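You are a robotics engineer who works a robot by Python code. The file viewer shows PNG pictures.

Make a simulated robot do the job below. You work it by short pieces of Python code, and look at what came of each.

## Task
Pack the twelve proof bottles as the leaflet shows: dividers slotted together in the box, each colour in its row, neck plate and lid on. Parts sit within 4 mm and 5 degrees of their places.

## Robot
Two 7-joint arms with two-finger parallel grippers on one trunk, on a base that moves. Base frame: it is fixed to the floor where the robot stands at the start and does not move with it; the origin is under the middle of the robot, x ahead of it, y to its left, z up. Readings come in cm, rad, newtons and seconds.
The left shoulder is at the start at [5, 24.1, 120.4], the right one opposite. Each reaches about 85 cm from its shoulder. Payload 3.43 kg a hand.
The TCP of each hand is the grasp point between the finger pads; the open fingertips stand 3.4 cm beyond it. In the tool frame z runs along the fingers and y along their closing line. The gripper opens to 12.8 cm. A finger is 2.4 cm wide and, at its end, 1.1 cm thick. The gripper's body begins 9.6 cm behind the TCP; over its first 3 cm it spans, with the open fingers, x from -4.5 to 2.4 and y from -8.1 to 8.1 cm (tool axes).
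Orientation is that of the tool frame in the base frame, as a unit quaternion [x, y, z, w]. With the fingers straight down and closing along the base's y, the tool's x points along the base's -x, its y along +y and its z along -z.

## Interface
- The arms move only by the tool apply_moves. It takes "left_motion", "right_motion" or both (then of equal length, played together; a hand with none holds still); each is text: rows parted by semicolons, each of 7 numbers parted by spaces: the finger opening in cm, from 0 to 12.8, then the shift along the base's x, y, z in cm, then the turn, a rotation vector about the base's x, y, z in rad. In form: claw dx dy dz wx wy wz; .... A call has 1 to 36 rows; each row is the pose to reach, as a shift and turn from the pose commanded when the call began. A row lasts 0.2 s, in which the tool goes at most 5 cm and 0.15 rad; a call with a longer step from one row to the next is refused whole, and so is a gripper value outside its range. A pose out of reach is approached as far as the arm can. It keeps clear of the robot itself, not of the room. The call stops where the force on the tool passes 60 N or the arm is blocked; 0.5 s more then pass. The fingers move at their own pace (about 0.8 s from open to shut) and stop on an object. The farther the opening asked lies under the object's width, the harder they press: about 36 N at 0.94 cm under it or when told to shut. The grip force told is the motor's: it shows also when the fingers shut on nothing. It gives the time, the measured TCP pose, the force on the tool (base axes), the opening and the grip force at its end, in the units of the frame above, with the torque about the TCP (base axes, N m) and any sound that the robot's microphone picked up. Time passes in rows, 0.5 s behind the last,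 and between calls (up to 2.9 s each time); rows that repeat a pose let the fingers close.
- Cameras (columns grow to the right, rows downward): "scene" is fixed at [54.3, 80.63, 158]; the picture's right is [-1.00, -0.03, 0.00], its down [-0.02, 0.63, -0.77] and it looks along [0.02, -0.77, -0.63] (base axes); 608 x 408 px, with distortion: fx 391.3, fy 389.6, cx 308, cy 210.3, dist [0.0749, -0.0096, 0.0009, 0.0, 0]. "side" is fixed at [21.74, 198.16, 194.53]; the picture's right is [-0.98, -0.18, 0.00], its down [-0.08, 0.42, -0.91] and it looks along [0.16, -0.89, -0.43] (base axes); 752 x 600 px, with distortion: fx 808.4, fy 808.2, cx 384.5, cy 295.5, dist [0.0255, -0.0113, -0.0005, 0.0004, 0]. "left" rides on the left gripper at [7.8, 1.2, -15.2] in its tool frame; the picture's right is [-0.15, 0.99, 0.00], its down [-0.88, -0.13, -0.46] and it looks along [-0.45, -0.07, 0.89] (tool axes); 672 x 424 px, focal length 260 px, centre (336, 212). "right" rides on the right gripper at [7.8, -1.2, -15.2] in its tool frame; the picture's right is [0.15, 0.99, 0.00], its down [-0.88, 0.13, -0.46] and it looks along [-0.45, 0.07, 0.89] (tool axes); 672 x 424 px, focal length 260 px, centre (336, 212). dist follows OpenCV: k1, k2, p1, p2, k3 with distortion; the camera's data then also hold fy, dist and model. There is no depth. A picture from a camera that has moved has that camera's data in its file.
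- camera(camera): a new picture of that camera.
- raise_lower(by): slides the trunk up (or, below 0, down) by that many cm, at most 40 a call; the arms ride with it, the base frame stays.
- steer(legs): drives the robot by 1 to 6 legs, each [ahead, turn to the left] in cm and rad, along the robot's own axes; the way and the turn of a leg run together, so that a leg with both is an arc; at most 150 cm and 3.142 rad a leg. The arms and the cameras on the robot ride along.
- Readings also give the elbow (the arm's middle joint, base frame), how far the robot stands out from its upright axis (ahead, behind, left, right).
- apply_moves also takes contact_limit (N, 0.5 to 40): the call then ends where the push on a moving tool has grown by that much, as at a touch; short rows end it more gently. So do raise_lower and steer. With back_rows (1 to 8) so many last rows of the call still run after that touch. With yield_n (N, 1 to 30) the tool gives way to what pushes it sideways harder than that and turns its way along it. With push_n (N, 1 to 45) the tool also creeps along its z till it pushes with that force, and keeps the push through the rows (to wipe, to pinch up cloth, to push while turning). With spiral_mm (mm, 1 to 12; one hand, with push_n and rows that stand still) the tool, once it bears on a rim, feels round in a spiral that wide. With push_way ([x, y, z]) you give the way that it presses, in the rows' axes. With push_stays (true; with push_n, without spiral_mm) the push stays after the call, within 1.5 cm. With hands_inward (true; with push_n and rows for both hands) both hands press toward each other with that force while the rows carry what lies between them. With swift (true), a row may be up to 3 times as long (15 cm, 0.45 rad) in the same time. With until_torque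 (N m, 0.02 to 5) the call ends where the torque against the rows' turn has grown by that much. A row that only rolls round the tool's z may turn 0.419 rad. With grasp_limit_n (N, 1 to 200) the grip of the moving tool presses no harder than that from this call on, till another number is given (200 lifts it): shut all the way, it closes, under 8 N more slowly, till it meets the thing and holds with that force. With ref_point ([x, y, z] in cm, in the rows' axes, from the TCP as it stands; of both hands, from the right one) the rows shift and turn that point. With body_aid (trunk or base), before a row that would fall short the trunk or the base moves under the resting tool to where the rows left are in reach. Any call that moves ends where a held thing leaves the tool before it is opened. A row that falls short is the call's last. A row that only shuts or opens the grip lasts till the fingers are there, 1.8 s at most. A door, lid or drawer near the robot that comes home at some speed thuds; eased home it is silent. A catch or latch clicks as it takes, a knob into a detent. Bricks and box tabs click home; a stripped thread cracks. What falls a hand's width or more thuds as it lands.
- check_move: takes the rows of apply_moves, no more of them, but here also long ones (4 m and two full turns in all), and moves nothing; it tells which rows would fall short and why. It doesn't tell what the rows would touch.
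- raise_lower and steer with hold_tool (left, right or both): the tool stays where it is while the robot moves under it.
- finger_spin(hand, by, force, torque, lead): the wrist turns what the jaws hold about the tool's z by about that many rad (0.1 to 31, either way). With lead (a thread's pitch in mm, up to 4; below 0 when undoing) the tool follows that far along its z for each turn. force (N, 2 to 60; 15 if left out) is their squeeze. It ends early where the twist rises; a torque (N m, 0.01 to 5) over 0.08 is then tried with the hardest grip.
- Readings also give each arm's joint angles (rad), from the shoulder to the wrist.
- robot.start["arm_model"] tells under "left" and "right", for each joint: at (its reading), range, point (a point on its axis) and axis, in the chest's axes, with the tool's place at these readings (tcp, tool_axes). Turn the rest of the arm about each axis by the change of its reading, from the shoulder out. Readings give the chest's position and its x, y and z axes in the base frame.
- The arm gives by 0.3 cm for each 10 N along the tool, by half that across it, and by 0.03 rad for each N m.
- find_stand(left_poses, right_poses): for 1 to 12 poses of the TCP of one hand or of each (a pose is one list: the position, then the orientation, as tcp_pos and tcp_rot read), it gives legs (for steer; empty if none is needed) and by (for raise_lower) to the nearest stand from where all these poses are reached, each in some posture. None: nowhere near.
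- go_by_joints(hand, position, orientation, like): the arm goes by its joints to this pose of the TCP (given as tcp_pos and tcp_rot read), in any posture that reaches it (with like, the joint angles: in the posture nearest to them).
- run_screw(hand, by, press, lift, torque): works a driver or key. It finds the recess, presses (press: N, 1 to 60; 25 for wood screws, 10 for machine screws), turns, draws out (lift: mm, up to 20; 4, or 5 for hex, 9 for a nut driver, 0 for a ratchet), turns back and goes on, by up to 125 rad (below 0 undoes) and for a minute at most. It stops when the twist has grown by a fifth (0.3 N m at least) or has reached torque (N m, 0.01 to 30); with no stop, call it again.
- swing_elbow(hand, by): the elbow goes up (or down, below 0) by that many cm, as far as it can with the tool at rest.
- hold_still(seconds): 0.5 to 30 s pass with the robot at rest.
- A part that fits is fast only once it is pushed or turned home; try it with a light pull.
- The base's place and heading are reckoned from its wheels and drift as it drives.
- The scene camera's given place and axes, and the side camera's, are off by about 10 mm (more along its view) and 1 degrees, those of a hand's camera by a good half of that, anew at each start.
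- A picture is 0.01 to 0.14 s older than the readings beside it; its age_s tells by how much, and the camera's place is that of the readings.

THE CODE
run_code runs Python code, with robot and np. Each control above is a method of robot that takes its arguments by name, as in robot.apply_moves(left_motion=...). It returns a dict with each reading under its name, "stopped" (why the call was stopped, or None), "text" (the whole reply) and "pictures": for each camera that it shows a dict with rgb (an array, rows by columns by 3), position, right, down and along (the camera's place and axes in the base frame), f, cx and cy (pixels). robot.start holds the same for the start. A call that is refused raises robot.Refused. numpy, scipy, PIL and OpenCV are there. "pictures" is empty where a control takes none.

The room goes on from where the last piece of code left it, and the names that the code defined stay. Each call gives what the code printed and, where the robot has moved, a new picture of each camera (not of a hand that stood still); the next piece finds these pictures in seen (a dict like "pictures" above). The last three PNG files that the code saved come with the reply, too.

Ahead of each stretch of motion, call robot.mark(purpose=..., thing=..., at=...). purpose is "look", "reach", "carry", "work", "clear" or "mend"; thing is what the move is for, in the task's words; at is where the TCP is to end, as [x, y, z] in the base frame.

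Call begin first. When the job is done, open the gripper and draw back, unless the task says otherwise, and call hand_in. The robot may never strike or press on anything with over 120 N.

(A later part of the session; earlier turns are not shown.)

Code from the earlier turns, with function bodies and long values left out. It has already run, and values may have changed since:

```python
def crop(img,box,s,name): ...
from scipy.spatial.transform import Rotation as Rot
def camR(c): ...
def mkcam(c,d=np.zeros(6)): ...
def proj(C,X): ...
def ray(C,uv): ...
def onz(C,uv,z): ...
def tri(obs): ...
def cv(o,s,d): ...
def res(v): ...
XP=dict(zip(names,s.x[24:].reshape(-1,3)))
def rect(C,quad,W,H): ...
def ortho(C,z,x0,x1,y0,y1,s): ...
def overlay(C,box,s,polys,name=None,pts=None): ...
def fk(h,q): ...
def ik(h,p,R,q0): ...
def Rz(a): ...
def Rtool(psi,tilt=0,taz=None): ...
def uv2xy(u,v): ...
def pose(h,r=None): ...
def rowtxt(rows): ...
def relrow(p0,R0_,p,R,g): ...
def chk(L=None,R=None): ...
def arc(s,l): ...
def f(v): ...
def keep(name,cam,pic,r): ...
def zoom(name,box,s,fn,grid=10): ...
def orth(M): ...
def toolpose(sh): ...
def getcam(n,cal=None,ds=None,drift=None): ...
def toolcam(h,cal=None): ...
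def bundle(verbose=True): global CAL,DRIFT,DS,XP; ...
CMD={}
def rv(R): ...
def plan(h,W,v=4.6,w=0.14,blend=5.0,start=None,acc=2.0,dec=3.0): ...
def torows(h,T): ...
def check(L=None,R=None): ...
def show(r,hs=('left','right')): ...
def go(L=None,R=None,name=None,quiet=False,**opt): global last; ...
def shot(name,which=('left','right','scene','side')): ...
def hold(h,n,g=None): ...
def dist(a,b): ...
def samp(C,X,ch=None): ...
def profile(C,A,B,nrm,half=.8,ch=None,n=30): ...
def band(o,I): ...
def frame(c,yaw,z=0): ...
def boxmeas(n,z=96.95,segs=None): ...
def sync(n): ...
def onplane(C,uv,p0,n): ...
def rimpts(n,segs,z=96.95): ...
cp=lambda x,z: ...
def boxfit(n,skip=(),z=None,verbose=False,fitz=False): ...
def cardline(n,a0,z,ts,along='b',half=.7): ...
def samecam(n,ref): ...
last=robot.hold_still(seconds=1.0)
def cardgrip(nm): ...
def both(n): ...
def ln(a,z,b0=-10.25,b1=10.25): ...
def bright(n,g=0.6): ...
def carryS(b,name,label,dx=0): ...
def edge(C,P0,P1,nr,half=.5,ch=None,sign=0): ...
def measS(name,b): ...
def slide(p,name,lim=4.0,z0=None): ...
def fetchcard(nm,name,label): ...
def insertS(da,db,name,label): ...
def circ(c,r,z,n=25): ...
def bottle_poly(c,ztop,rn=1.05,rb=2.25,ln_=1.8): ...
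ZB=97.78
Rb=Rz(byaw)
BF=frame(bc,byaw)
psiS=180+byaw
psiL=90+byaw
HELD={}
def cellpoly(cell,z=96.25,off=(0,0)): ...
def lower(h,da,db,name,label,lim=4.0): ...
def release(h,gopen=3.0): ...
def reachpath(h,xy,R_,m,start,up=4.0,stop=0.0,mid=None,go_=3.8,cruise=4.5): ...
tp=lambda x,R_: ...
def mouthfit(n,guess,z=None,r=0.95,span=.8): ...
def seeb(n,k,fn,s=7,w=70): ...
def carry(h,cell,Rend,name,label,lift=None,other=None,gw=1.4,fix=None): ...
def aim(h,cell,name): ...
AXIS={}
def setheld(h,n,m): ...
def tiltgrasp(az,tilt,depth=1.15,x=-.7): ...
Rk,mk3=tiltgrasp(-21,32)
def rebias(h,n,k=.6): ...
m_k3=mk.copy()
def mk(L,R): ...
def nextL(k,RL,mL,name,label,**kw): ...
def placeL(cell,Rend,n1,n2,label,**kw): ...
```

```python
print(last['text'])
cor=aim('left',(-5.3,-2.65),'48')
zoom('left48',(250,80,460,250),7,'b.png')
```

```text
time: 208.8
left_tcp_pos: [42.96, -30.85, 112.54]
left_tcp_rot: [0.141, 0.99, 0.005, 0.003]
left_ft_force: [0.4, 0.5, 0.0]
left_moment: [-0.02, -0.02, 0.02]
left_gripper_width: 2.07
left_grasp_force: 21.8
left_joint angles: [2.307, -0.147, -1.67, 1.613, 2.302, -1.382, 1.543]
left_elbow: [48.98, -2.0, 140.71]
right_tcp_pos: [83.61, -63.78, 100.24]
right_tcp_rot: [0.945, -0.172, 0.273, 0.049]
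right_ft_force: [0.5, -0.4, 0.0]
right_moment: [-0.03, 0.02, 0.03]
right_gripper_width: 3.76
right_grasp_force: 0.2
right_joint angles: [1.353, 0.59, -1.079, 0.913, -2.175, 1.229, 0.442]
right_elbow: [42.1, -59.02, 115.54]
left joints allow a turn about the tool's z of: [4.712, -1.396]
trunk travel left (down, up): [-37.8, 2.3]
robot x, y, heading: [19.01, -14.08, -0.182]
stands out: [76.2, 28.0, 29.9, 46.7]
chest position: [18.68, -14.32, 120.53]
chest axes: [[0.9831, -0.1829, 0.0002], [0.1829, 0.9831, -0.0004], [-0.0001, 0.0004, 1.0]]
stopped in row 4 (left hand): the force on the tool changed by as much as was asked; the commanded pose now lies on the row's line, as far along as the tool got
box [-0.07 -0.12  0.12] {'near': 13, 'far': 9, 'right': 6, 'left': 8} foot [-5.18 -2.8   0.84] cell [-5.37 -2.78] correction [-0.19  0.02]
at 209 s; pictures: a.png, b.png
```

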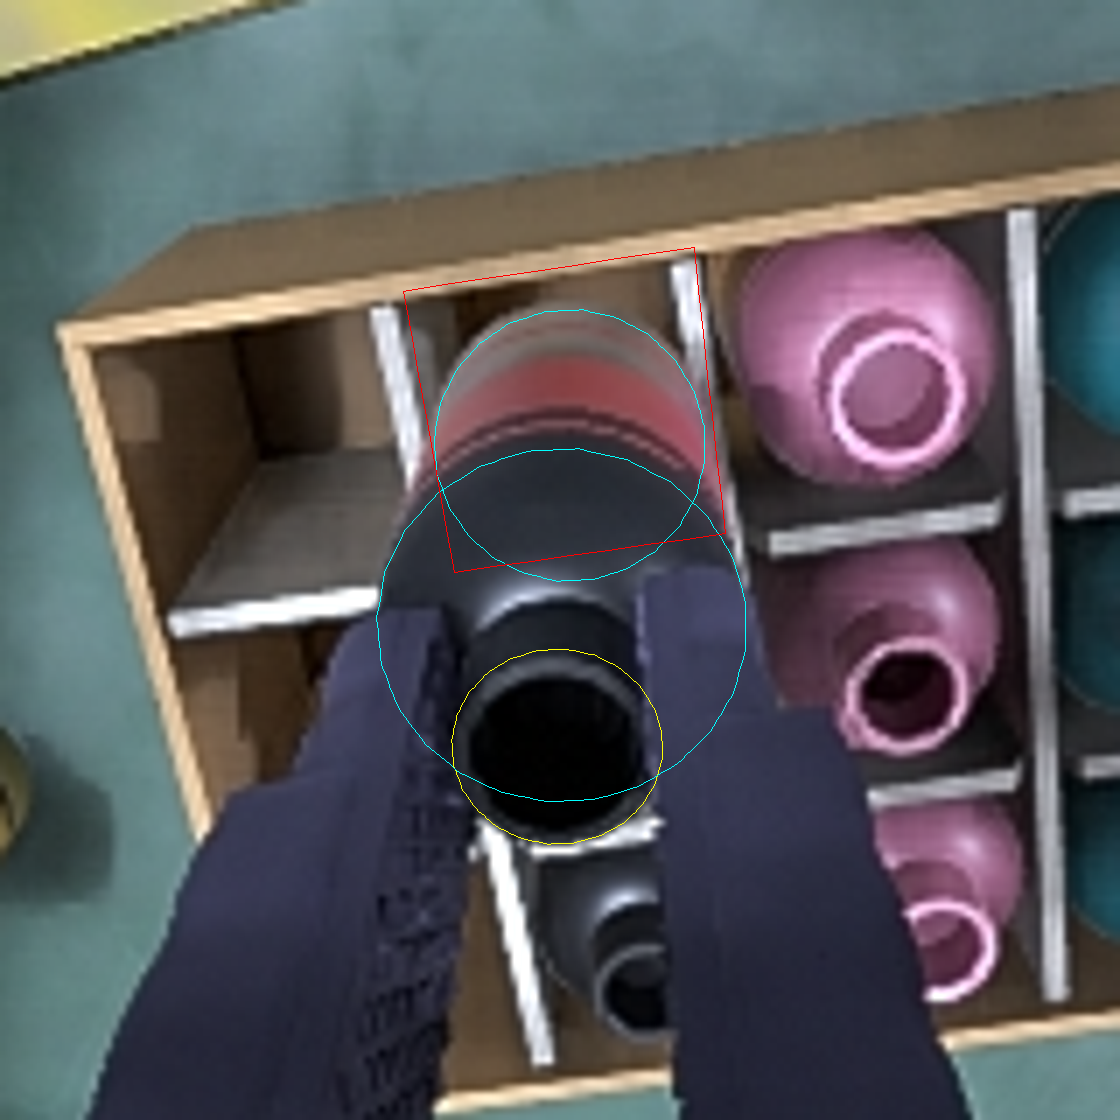

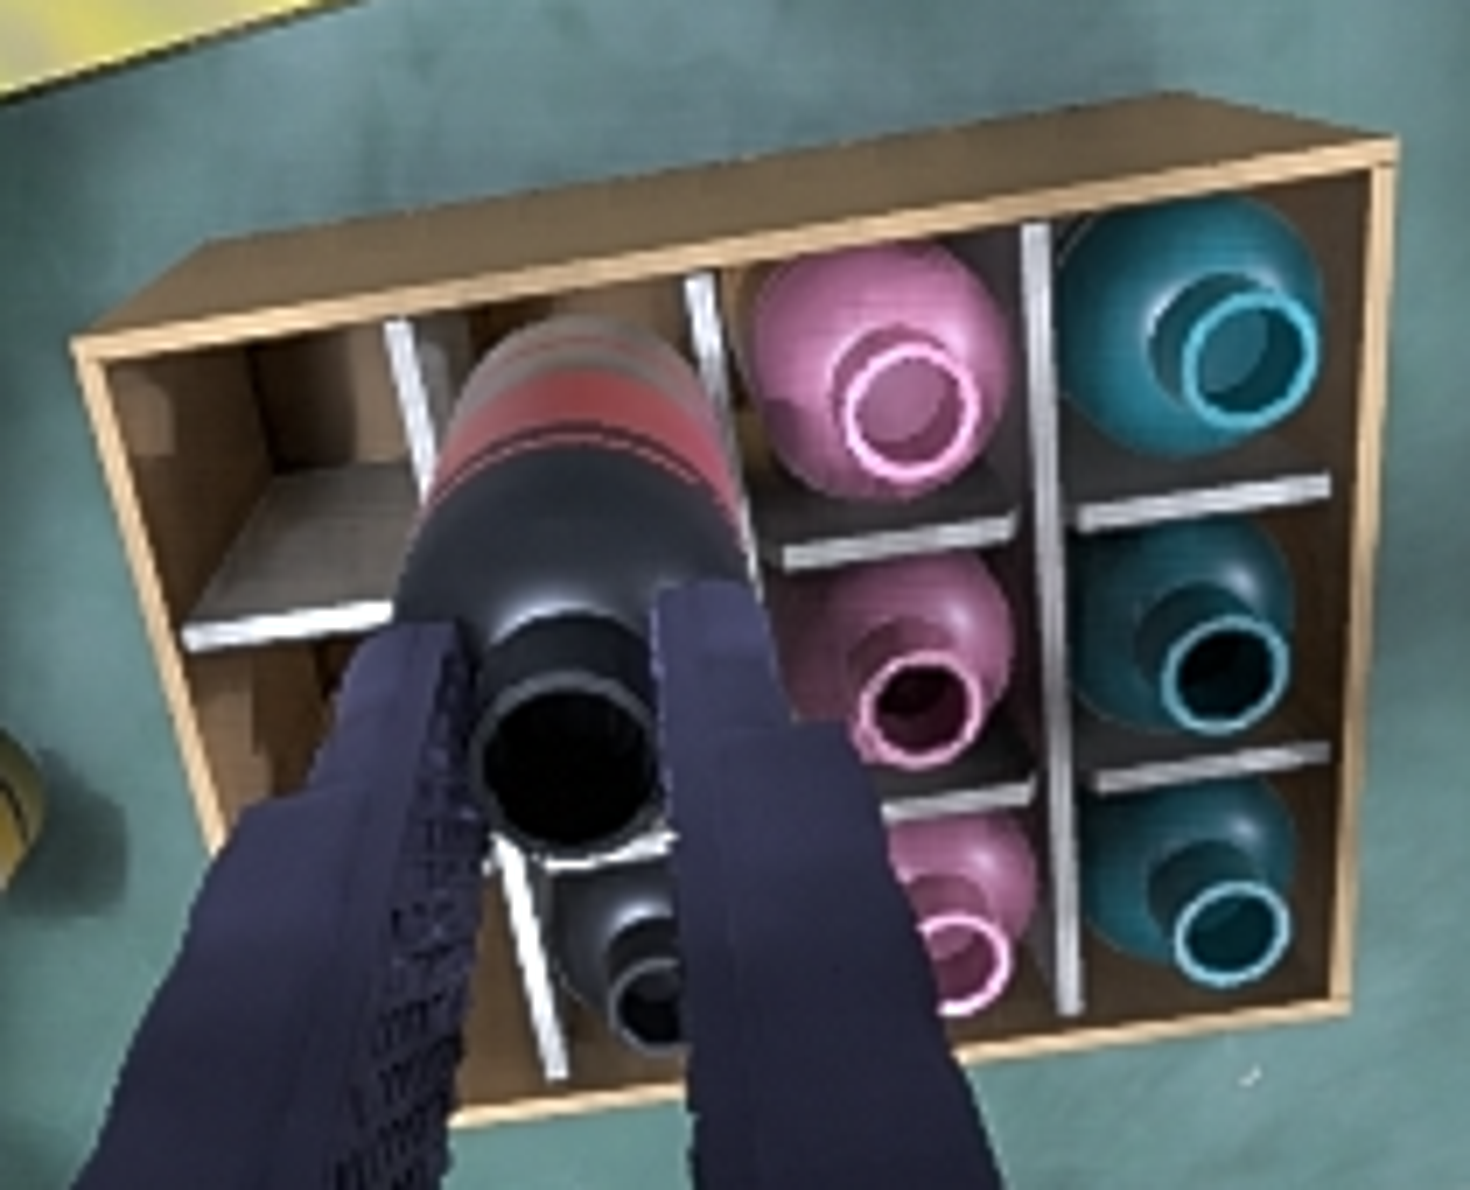

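```python
C=getcam('left48'); print(np.degrees(Rb.T@rv(C['tR']@Rtool(psiS).T)))
Rn=Rtool(psiS); mouth=C['tp']+C['tR']@HELD['left']
want=BF(-5.37+.05,-2.78,mouth[2]); shift=(want-Rn@HELD['left'])-C['tp']; print(Rb.T@shift)
p0=CMD['left'][0]; CMD['left']=(p0,C['tR'],1.4); p=p0+[shift[0],shift[1],0]
zf=ZB+.35-(Rn@HELD['left'])[2]
robot.mark(purpose='mend',thing='second black bottle',at=[float(p[0]),float(p[1]),float(zf)])
zs=[p0[2]-d for d in(.1,.3,.6,1.0,1.4,1.8)]; zs+=list(np.arange(zs[-1]-.5,zf+.45,-.5))+[zf+d for d in(.3,.1,-.1,-.3,-.45)]
go([(np.array([p[0],p[1],z]),Rn,1.4) for z in zs],contact_limit=4.0,name='49')
z=CMD['left'][0][2]; CMD['left']=(np.array([p[0],p[1],z]),Rn,1.4); print(z-zf)
zoom('left49',(200,80,520,280),4,'b.png')
```

```text
[ 0.65 -0.21  0.58]
[-0.1   0.19  0.  ]
t 215.5 stopped: stopped in row 31 (left hand): the force on the tool changed by as much as was asked; the commanded pose now lies on the row's line, as far along as the tool got
  left [ 43.03 -30.79 100.07] err [0. 0. 0.] [0. 0. 0.] F [0.8, -0.6, -0.4] M [-0.01, -0.02, 0.0] w 2.07 21.2 q [2.152, -0.213, -1.878, 1.765, 2.114, -1.08, 1.632]
  | left joints allow a turn about the tool's z of: [4.712, -0.349]
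  | stopped in row 31 (left hand): the force on the tool changed by as much as was asked; the commanded pose now lies on the row's line, as far along as the tool got
-0.08097480923498779
at 216 s; pictures: scene, left, side, b.png
```

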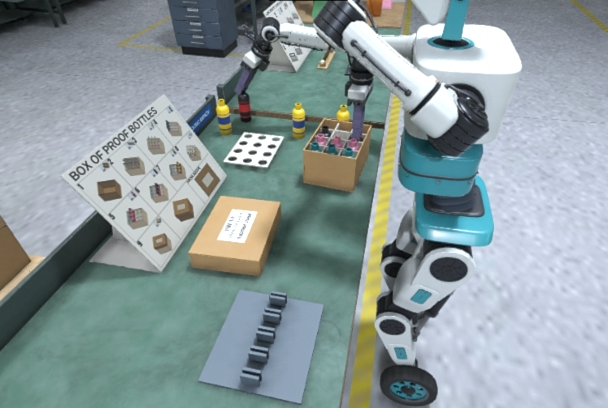

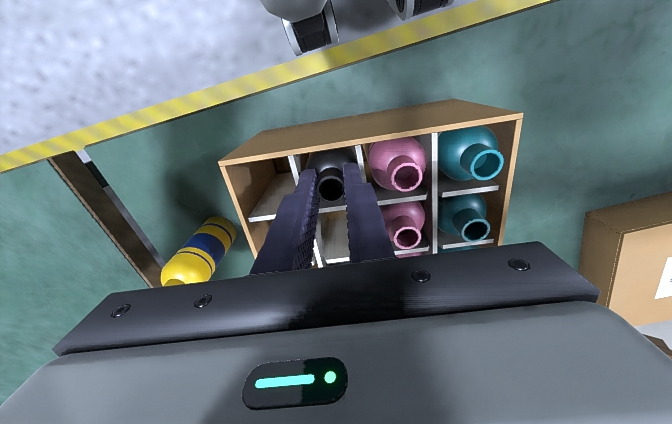

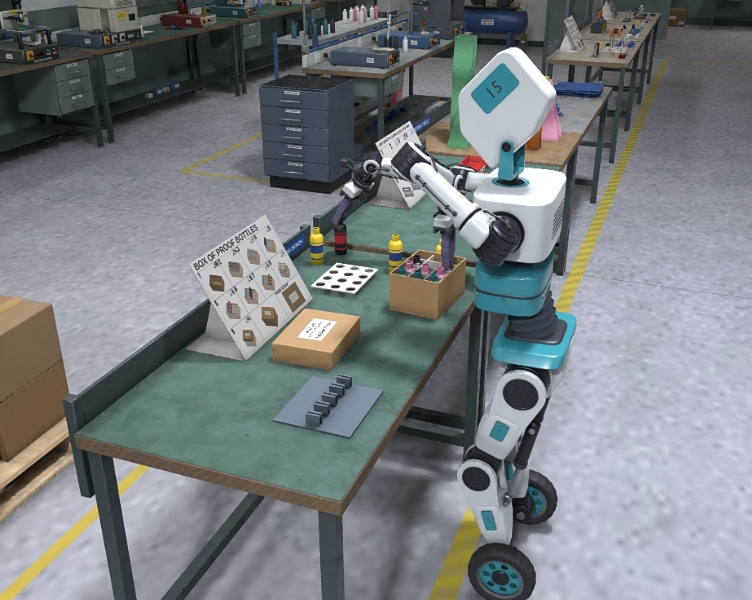

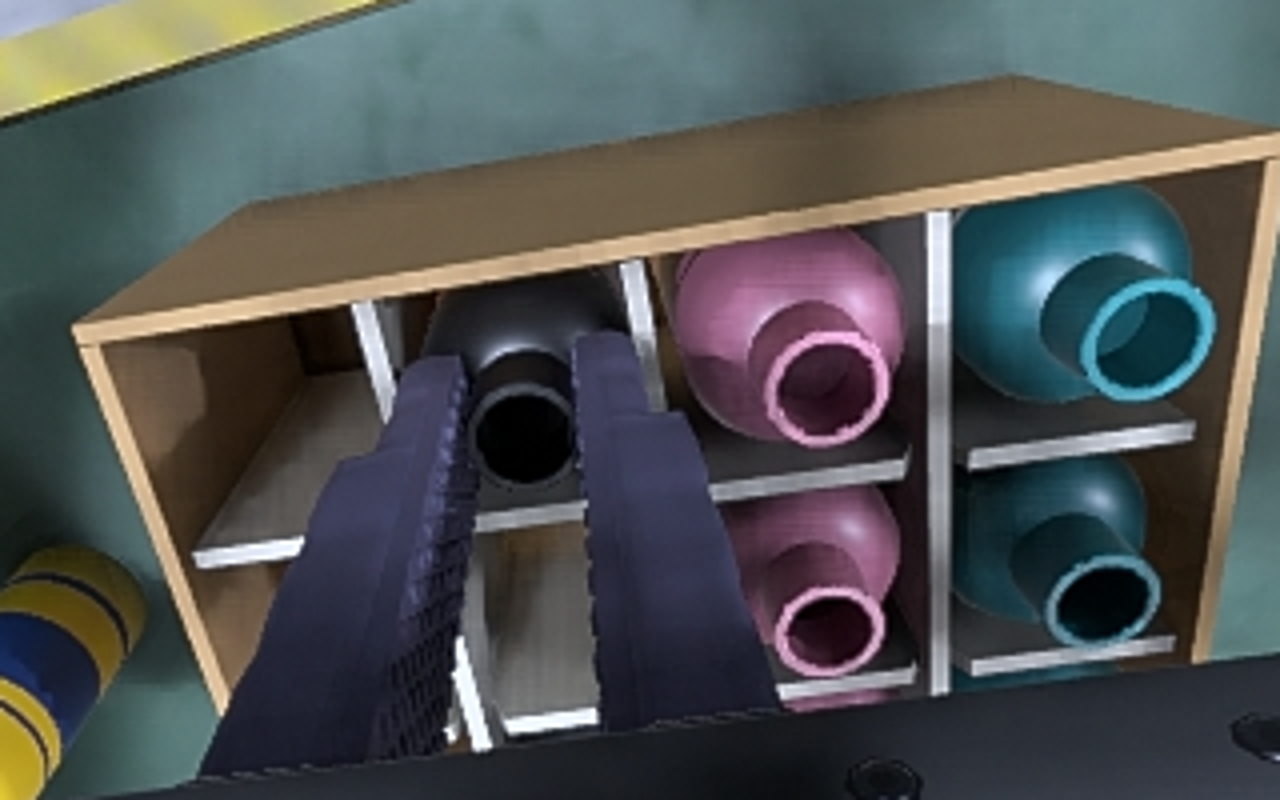

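```python
C=getcam('left49'); print(np.degrees(Rb.T@rv(C['tR']@Rtool(psiS).T)), C['tp']-CMD['left'][0])
zoom('left43',(40,110,290,290),6,'a.png')
zoom('left5',(510,0,672,250),6,'b.png')
zoom('right34',(470,230,672,424),6,'c.png')
```

```text
[-0.8   0.2  -0.44] [ 0.08 -0.1   0.01]
at 216 s; pictures: a.png, b.png, c.png
```

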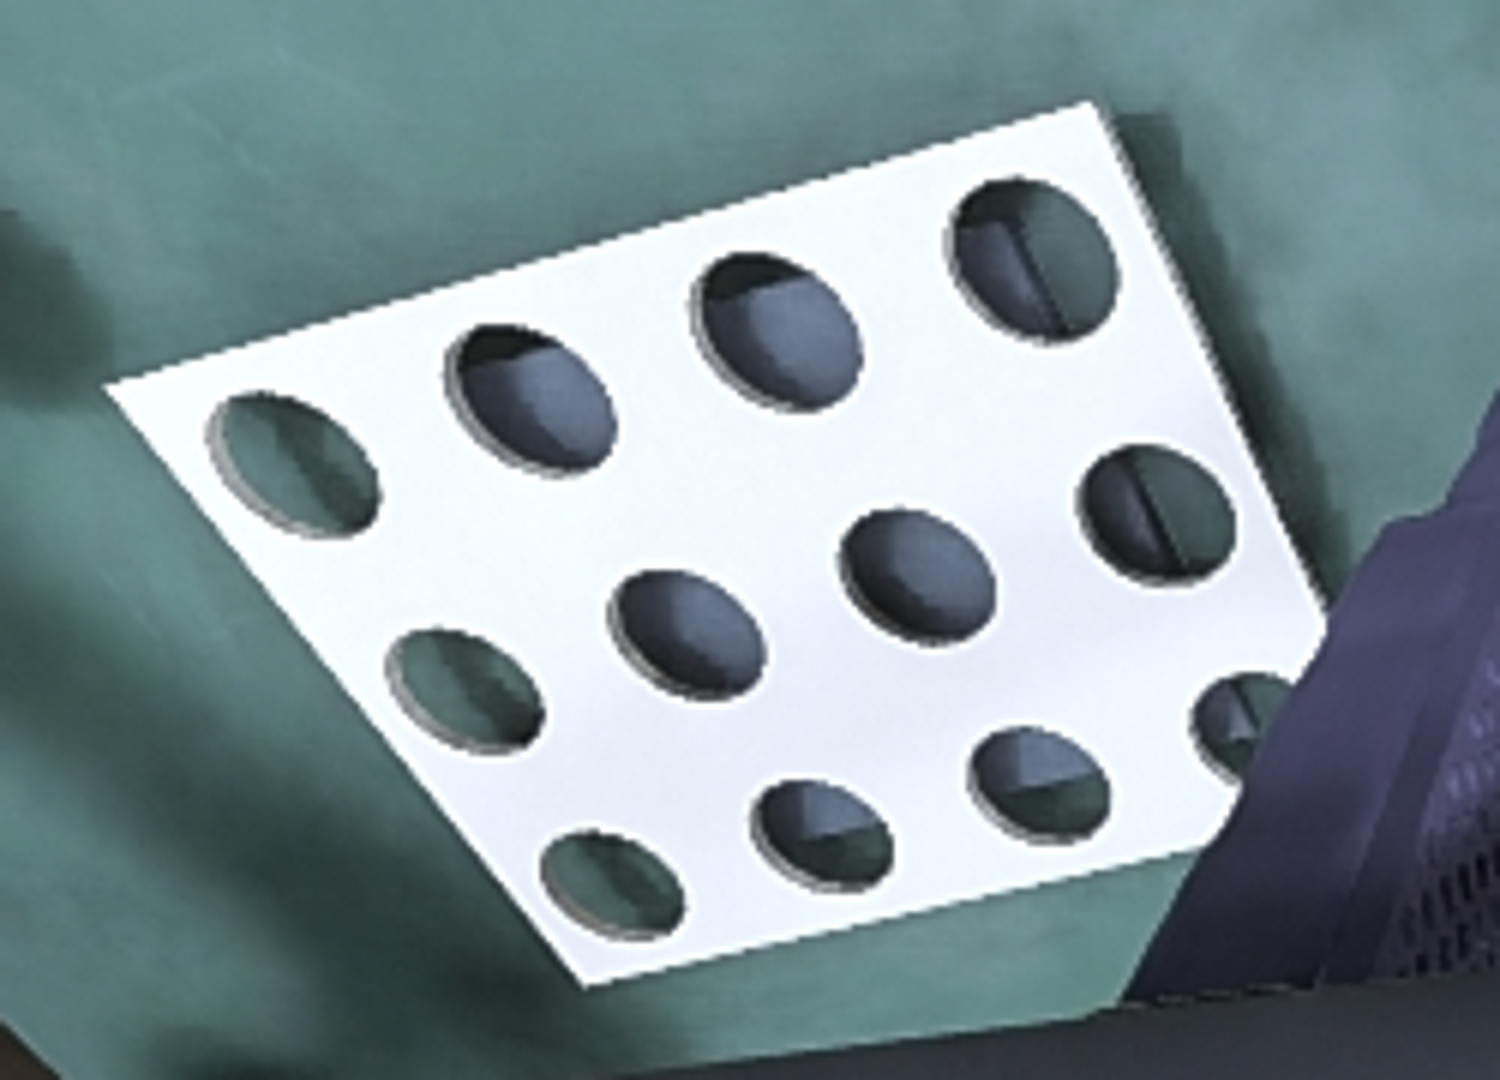

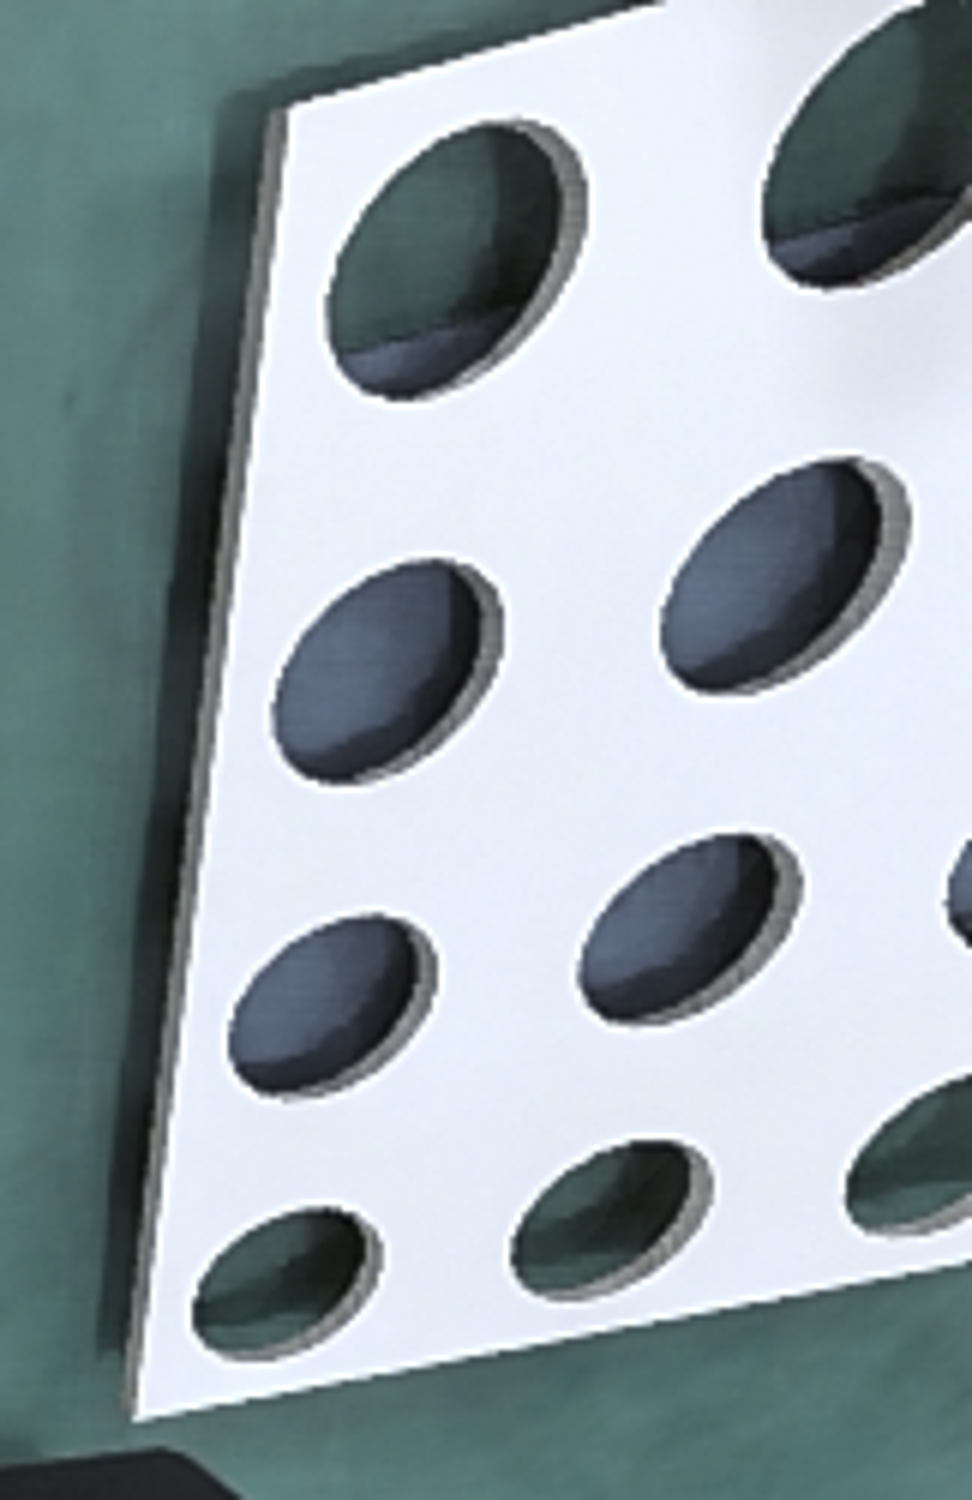

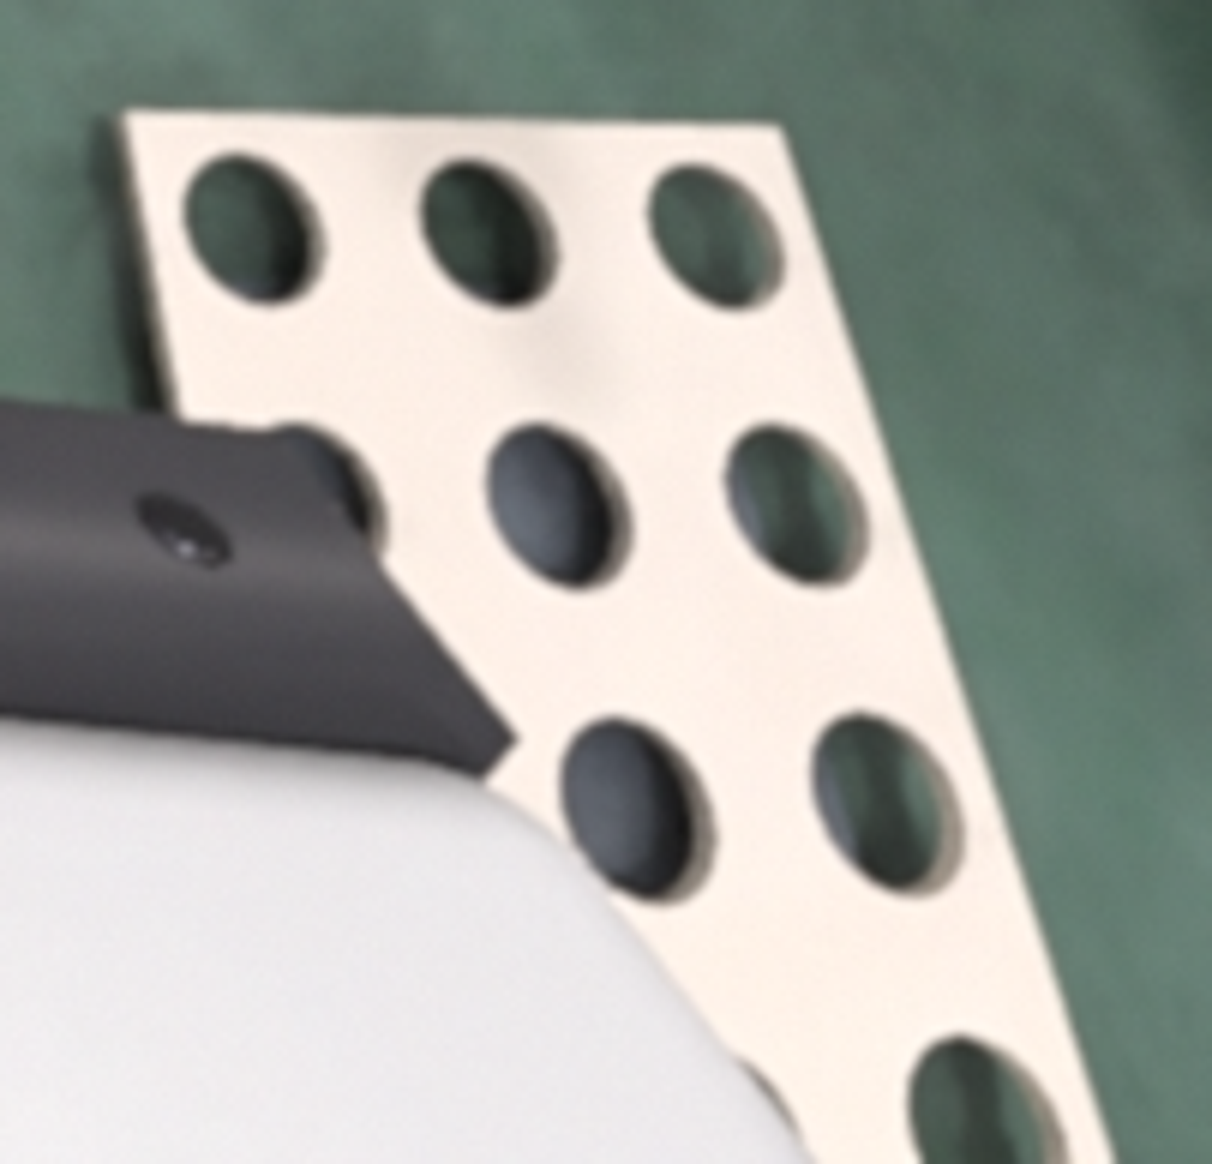

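```python
p,R_,g_=CMD['left']; CMD['left']=(p+[.05,-.06,0],Rot.from_rotvec(Rb@np.radians([-.68,.2,-.52])).as_matrix()@R_,g_)
FL=.35
def carry(h,cell,Rend,name,label,lift=None,other=None,gw=1.4,fix=None,delay=0):
    p,R_,_=CMD[h]; m=HELD[h]; T0=[]
    if fix is not None: p=p+fix; T0=[(p,R_,3.0)]
    mouth=p+R_@m; tgt=BF(cell[0],cell[1],ZB+13.7)
    pts=[(mouth+[0,0,2.5],R_,gw,3.5)]
    pts+=[(mouth+np.array(d),R_ if Rv is None else Rv,gw) for d,Rv in (lift or [((0,0,14.6),None)])]
    d=(pts[-1][0]-tgt)[:2]; d/=np.linalg.norm(d)
    pts+=[(np.r_[tgt[:2]+d*2.5,ZB+14.6],Rend,gw),(tgt,Rend,gw,2.5)]
    T=plan(h,[(x[0]-x[1]@m,)+tuple(x[1:]) for x in pts],blend=1.6 if lift is None else 3.0,start=(p,R_,gw))
    T=T0+[(p,R_,gw)]*(2+delay)+T
    kw={('L' if h=='left' else 'R'):T}
    if other: kw['R' if h=='left' else 'L']=other
    c=check(**kw); print(len(T),c); assert c.startswith('every')
    e=BF(cell[0],cell[1],ZB+FL)-Rend@m
    robot.mark(purpose='carry',thing=label,at=[float(x) for x in e])
    go(**kw,name=name)
    assert abs(last[h+'_ft_force'][2])<4
    return aim(h,cell,name)
def lower(h,da,db,name,label,lim=4.0):
    p0,R_,gw=CMD[h]; p=p0+Rb@[da,db,0]; zf=ZB+FL-(R_@HELD[h])[2]
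    robot.mark(purpose='carry',thing=label,at=[float(p[0]),float(p[1]),float(zf)])
    zs=[p0[2]-.3]; zs+=list(np.arange(zs[-1]-.5,zf+.45,-.5))+[zf+d for d in(.3,.1,-.1,-.3,-.5)]
    T=[(np.array([p[0],p[1],z]),R_,gw) for z in zs]
    go(**{('L' if h=='left' else 'R'):T},contact_limit=lim,name=name)
    z=CMD[h][0][2]; CMD[h]=(np.array([p[0],p[1],z]),R_,gw)
    print('rows',len(T),'z above the expected floor: %.2f'%(z-zf))
    return z-zf
pre,st=release('left')
RW=Rtool(psiL,22,psiL+180)
TL=pre+plan('left',[(st[0]+[0,0,4.5],None,3.2,3.2),(BF(-1,14,107),Rtool(psiL+25,12,psiL+205),6),(BF(0,21.5,107),RW,9.0)],blend=2.5,start=st)
rebias('right','right35',.7)
setheld('right','right35',m_k3+[.0,0,-.1])
Rp=Rz(psiL+21)@Rk
cor=carry('right',(0,-2.65),Rp,'50','far black bottle',lift=[((-3,1,8),None),((-12,9,14.6),Rz(25)@Rk)],other=TL,fix=np.array([-.02,-.07,-.12]))
print(len(TL),boxfit('left50'))
C=getcam('right50'); m=C['tp']+C['tR']@HELD['right']; foot=m-12.7*(C['tR']@AXIS['right'])
overlay(getcam('left50'),(216,90,456,290),5,[(circ(foot,2.25,foot[2]),'cyan')]+cellpoly((0,-2.65)),'b.png')
```

```text
21 every row is in reach
t 220.6 stopped: None
  left [ 55.25  -8.94 106.94] err [ 0.15  0.09 -0.06] [-0.01 -0.    0.17] F [0.3, -0.5, 0.7] M [-0.01, -0.02, -0.03] w 8.96 0.0 q [1.909, 0.949, -1.663, 2.168, 2.012, -1.271, -0.487]
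  right [ 47.69 -33.11 113.85] err [-0.14 -0.03  0.12] [0.22 0.23 0.57] F [0.3, -1.1, -0.3] M [0.0, 0.0, -0.02] w 2.06 21.9 q [1.302, 0.997, -0.726, 2.285, -1.168, 1.573, -0.126]
  | left joints allow a turn about the tool's z of: [2.618, -3.84]
  | right joints allow a turn about the tool's z of: [3.142, -2.967]
box [-0.06 -0.05  0.06] {'near': 13, 'far': 9, 'right': 4, 'left': 9} foot [-0.2  -2.79  1.9 ] cell [-0.06 -2.7 ] correction [0.14 0.09]
18 (array([ 0.06, -0.09,  0.13]), {'near': 1, 'far': 6, 'right': 0, 'left': 9})
at 221 s; pictures: scene, right, left, side, a.png, b.png
```

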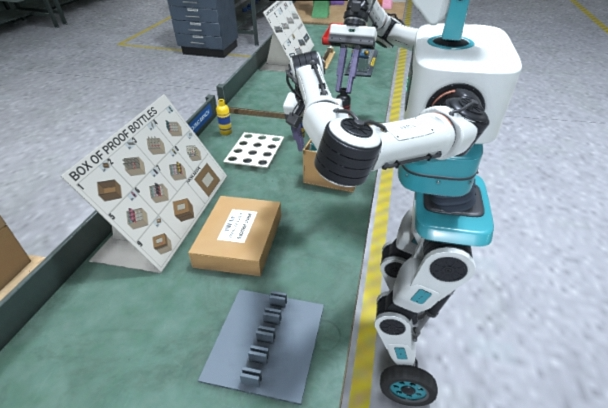

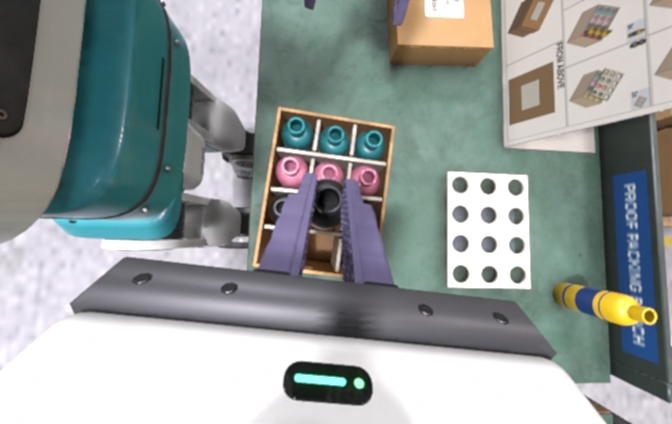

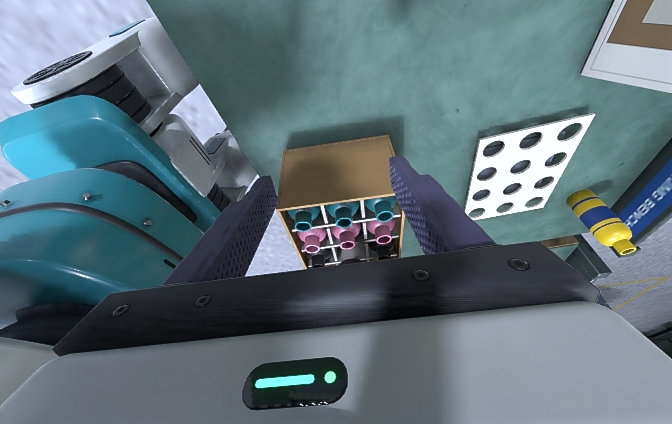

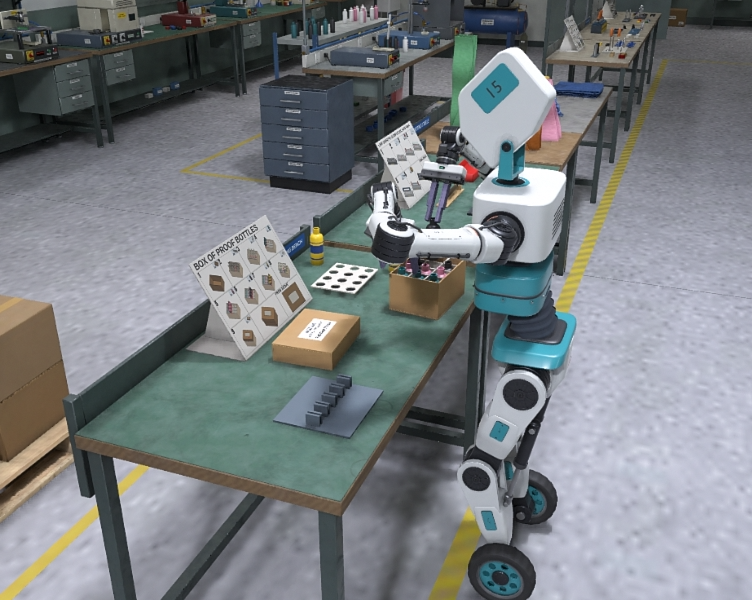

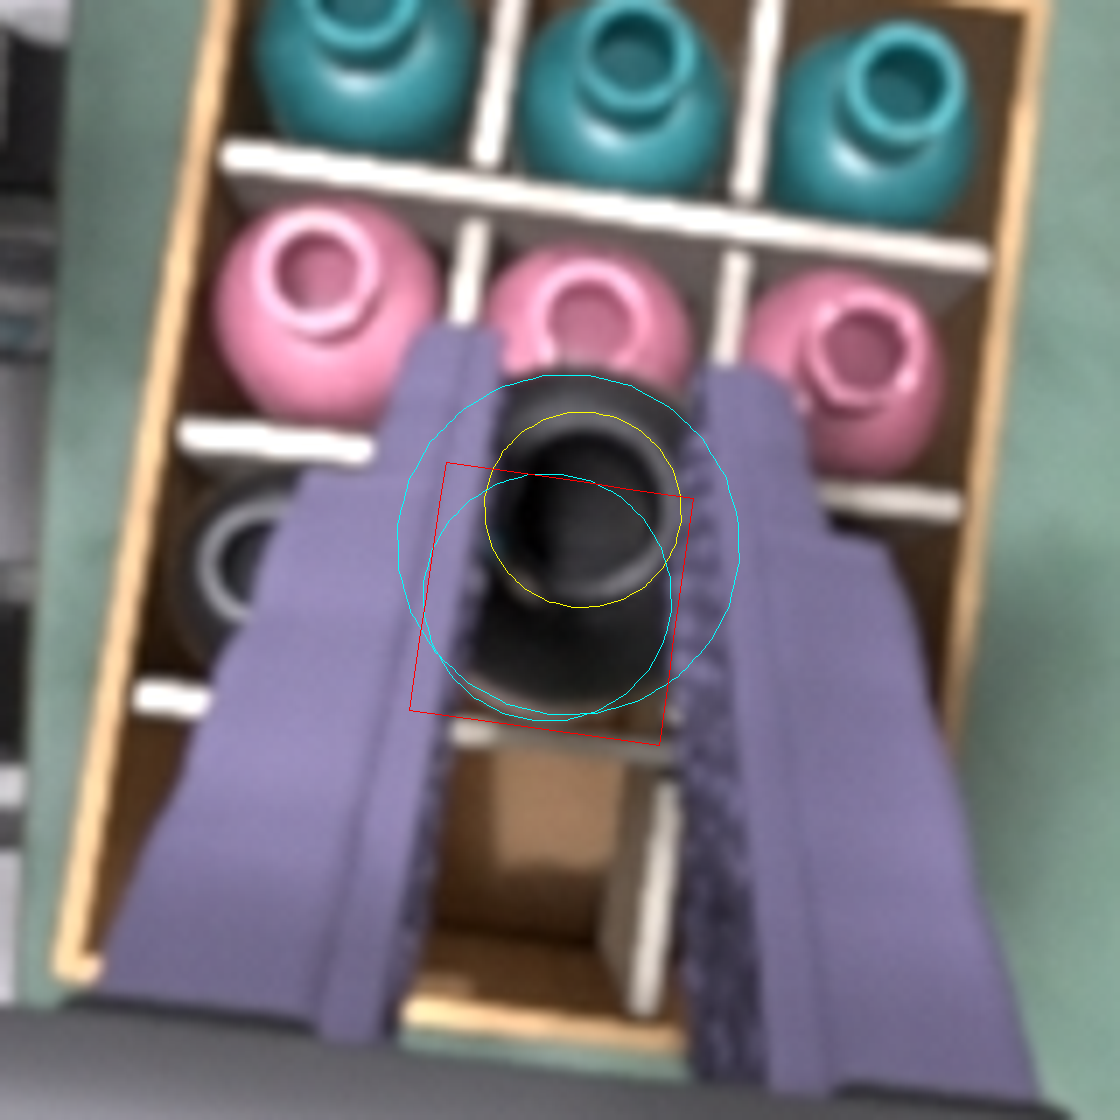

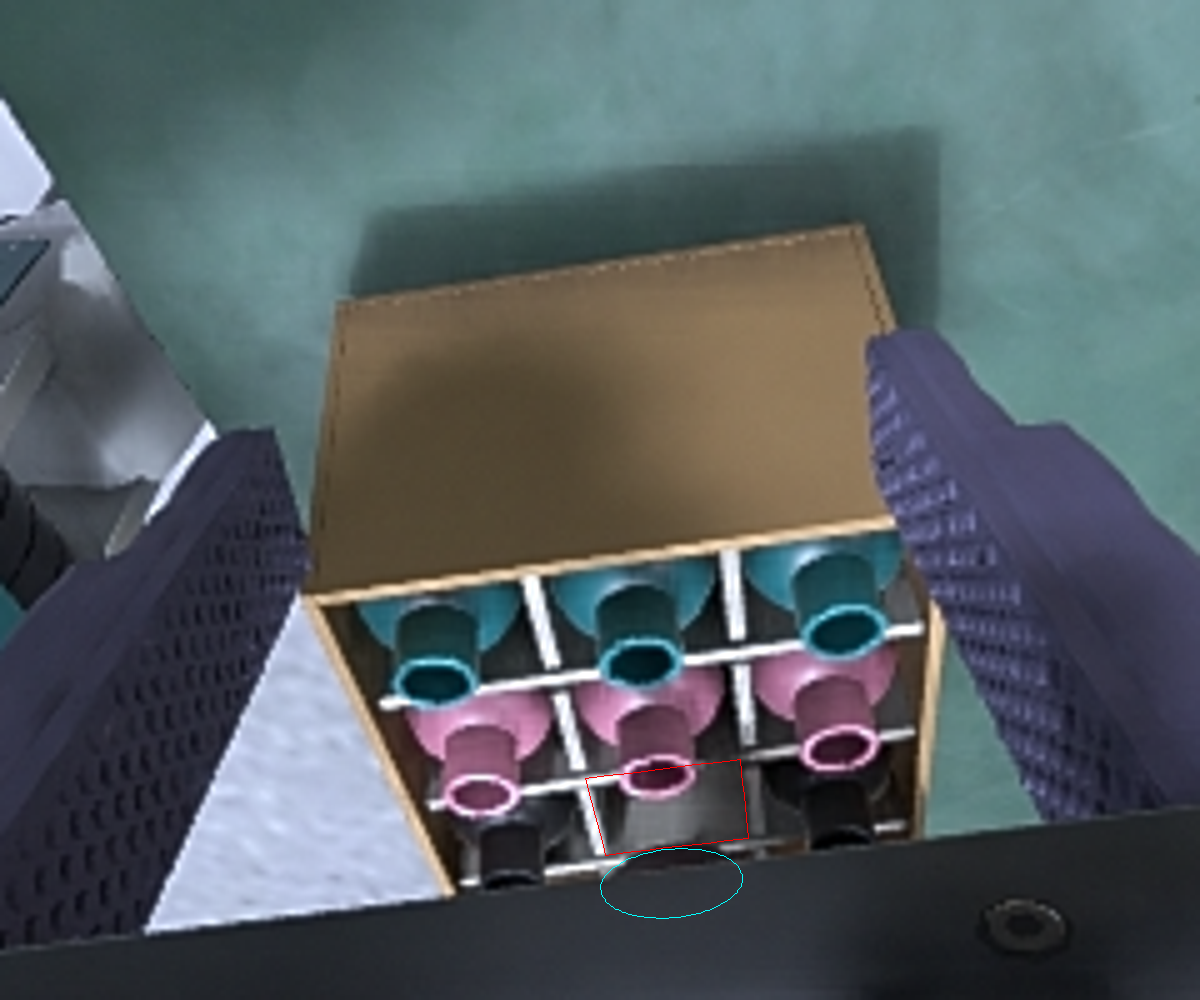

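```python
rebias('right','right50',.5)
dz=lower('right',.12,.06,'51','far black bottle'); assert abs(dz)<.45
def nextR(k,RR,mR,name,label,off=(0,0,0),**kw):
    pre,st=release('right')
    TR,gR=reachpath('right',XP[k]+np.array(off),RR,mR,st,**kw); TR=pre+TR
    c=check(None,TR); print(len(TR),c); assert c.startswith('every')
    robot.mark(purpose='reach',thing=label,at=[float(x) for x in gR])
    go(None,TR,name=name); c_,m_=seeb('right'+name,k,'b.png'); setheld('right','right'+name,m_); rebias('right','right'+name,.4); return m_
Ry,my3=tiltgrasp(-12,35)
mm=nextR('y3',Ry,my3,'52','far yellow bottle',off=(.05,-.15,0),up=4.5,mid=[([62,-43,106.5],Rtool(38,33,38),3.8)])
```

```text
t 227.2 stopped: stopped in row 31 (right hand): the force on the tool changed by as much as was asked; the commanded pose now lies on the row's line, as far along as the tool got
  right [ 47.99 -33.15 100.49] err [0. 0. 0.] [0.22 0.23 0.57] F [0.3, 0.2, 0.5] M [0.05, -0.03, -0.03] w 2.06 21.8 q [0.951, 1.122, -0.895, 2.389, -1.503, 1.292, -0.302]
  | right joints allow a turn about the tool's z of: [3.316, -2.618]
  | stopped in row 31 (right hand): the force on the tool changed by as much as was asked; the commanded pose now lies on the row's line, as far along as the tool got
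rows 31 z above the expected floor: 0.11
19 every row is in reach
t 232.0 stopped: None
  right [ 89.47 -53.5   99.69] err [ 0.12  0.29 -0.09] [ 0.26 -0.26  0.41] F [0.5, 0.3, 0.3] M [-0.03, 0.02, -0.01] w 3.74 0.1 q [1.358, 0.346, -1.042, 0.75, -2.248, 1.14, 0.363]
  | right joints allow a turn about the tool's z of: [2.793, -3.316]
y3 seen at [ 90.62 -53.44] expected [ 90.62 -53.92] in tool [-0.18 -0.32  2.3 ]
at 232 s; pictures: scene, right, side, b.png
```

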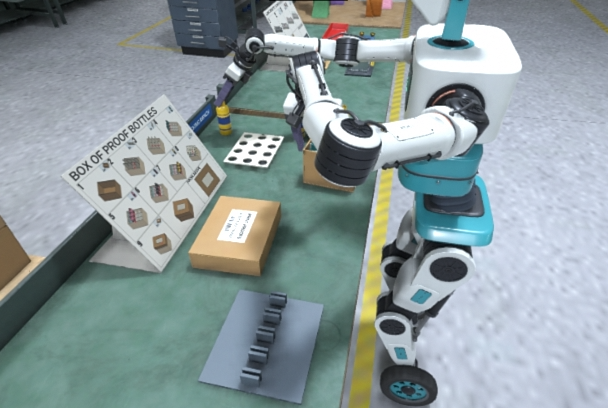

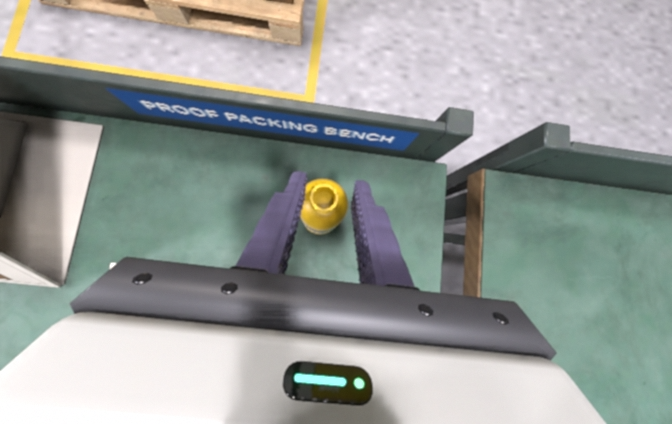

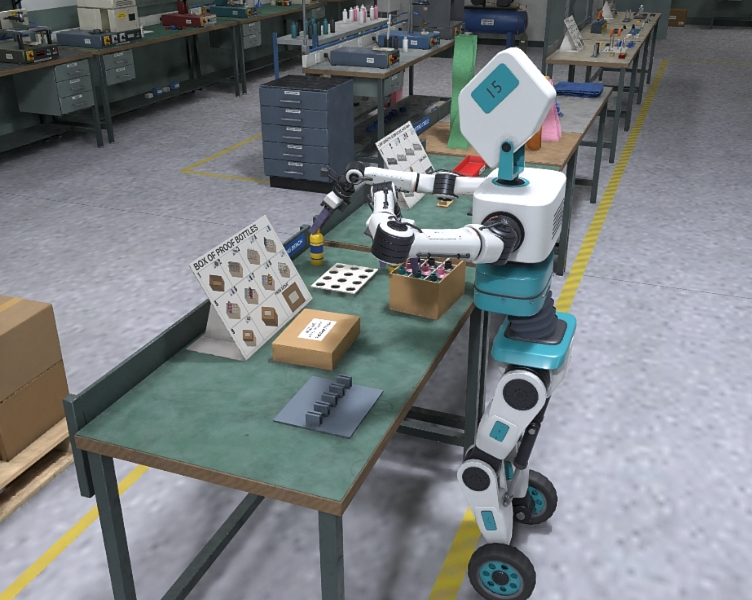

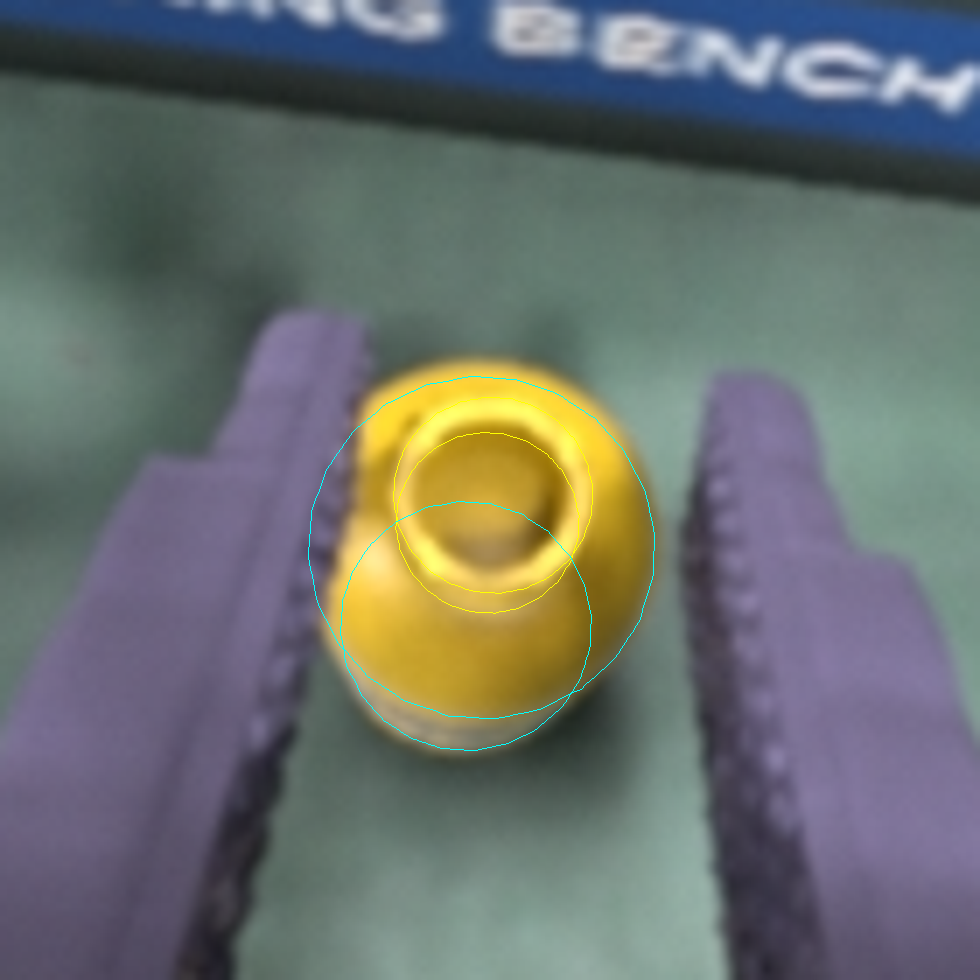

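```python
Rp=Rz(psiL+12)@Ry
cor=carry('right',(0,-7.95),Rp,'53','far yellow bottle',lift=[((-4,1,8),None),((-14,5,14.6),Rz(22)@Ry)],fix=Ry@[0,-.35,0])
```

```text
20 every row is in reach
t 236.6 stopped: None
  right [ 46.32 -38.37 113.41] err [ 0.08 -0.03 -0.05] [0.23 0.29 0.38] F [0.4, 0.2, -0.4] M [-0.01, 0.01, -0.02] w 2.06 22.3 q [1.084, 1.236, -0.532, 2.281, -1.051, 1.538, -0.361]
  | right joints allow a turn about the tool's z of: [3.491, -2.793]
box [-0.05 -0.01 -0.03] {'near': 13, 'far': 12, 'right': 2, 'left': 9} foot [-0.04 -8.    1.73] cell [-0.05 -7.96] correction [-0.01  0.04]
at 237 s; pictures: scene, right, side, a.png
```

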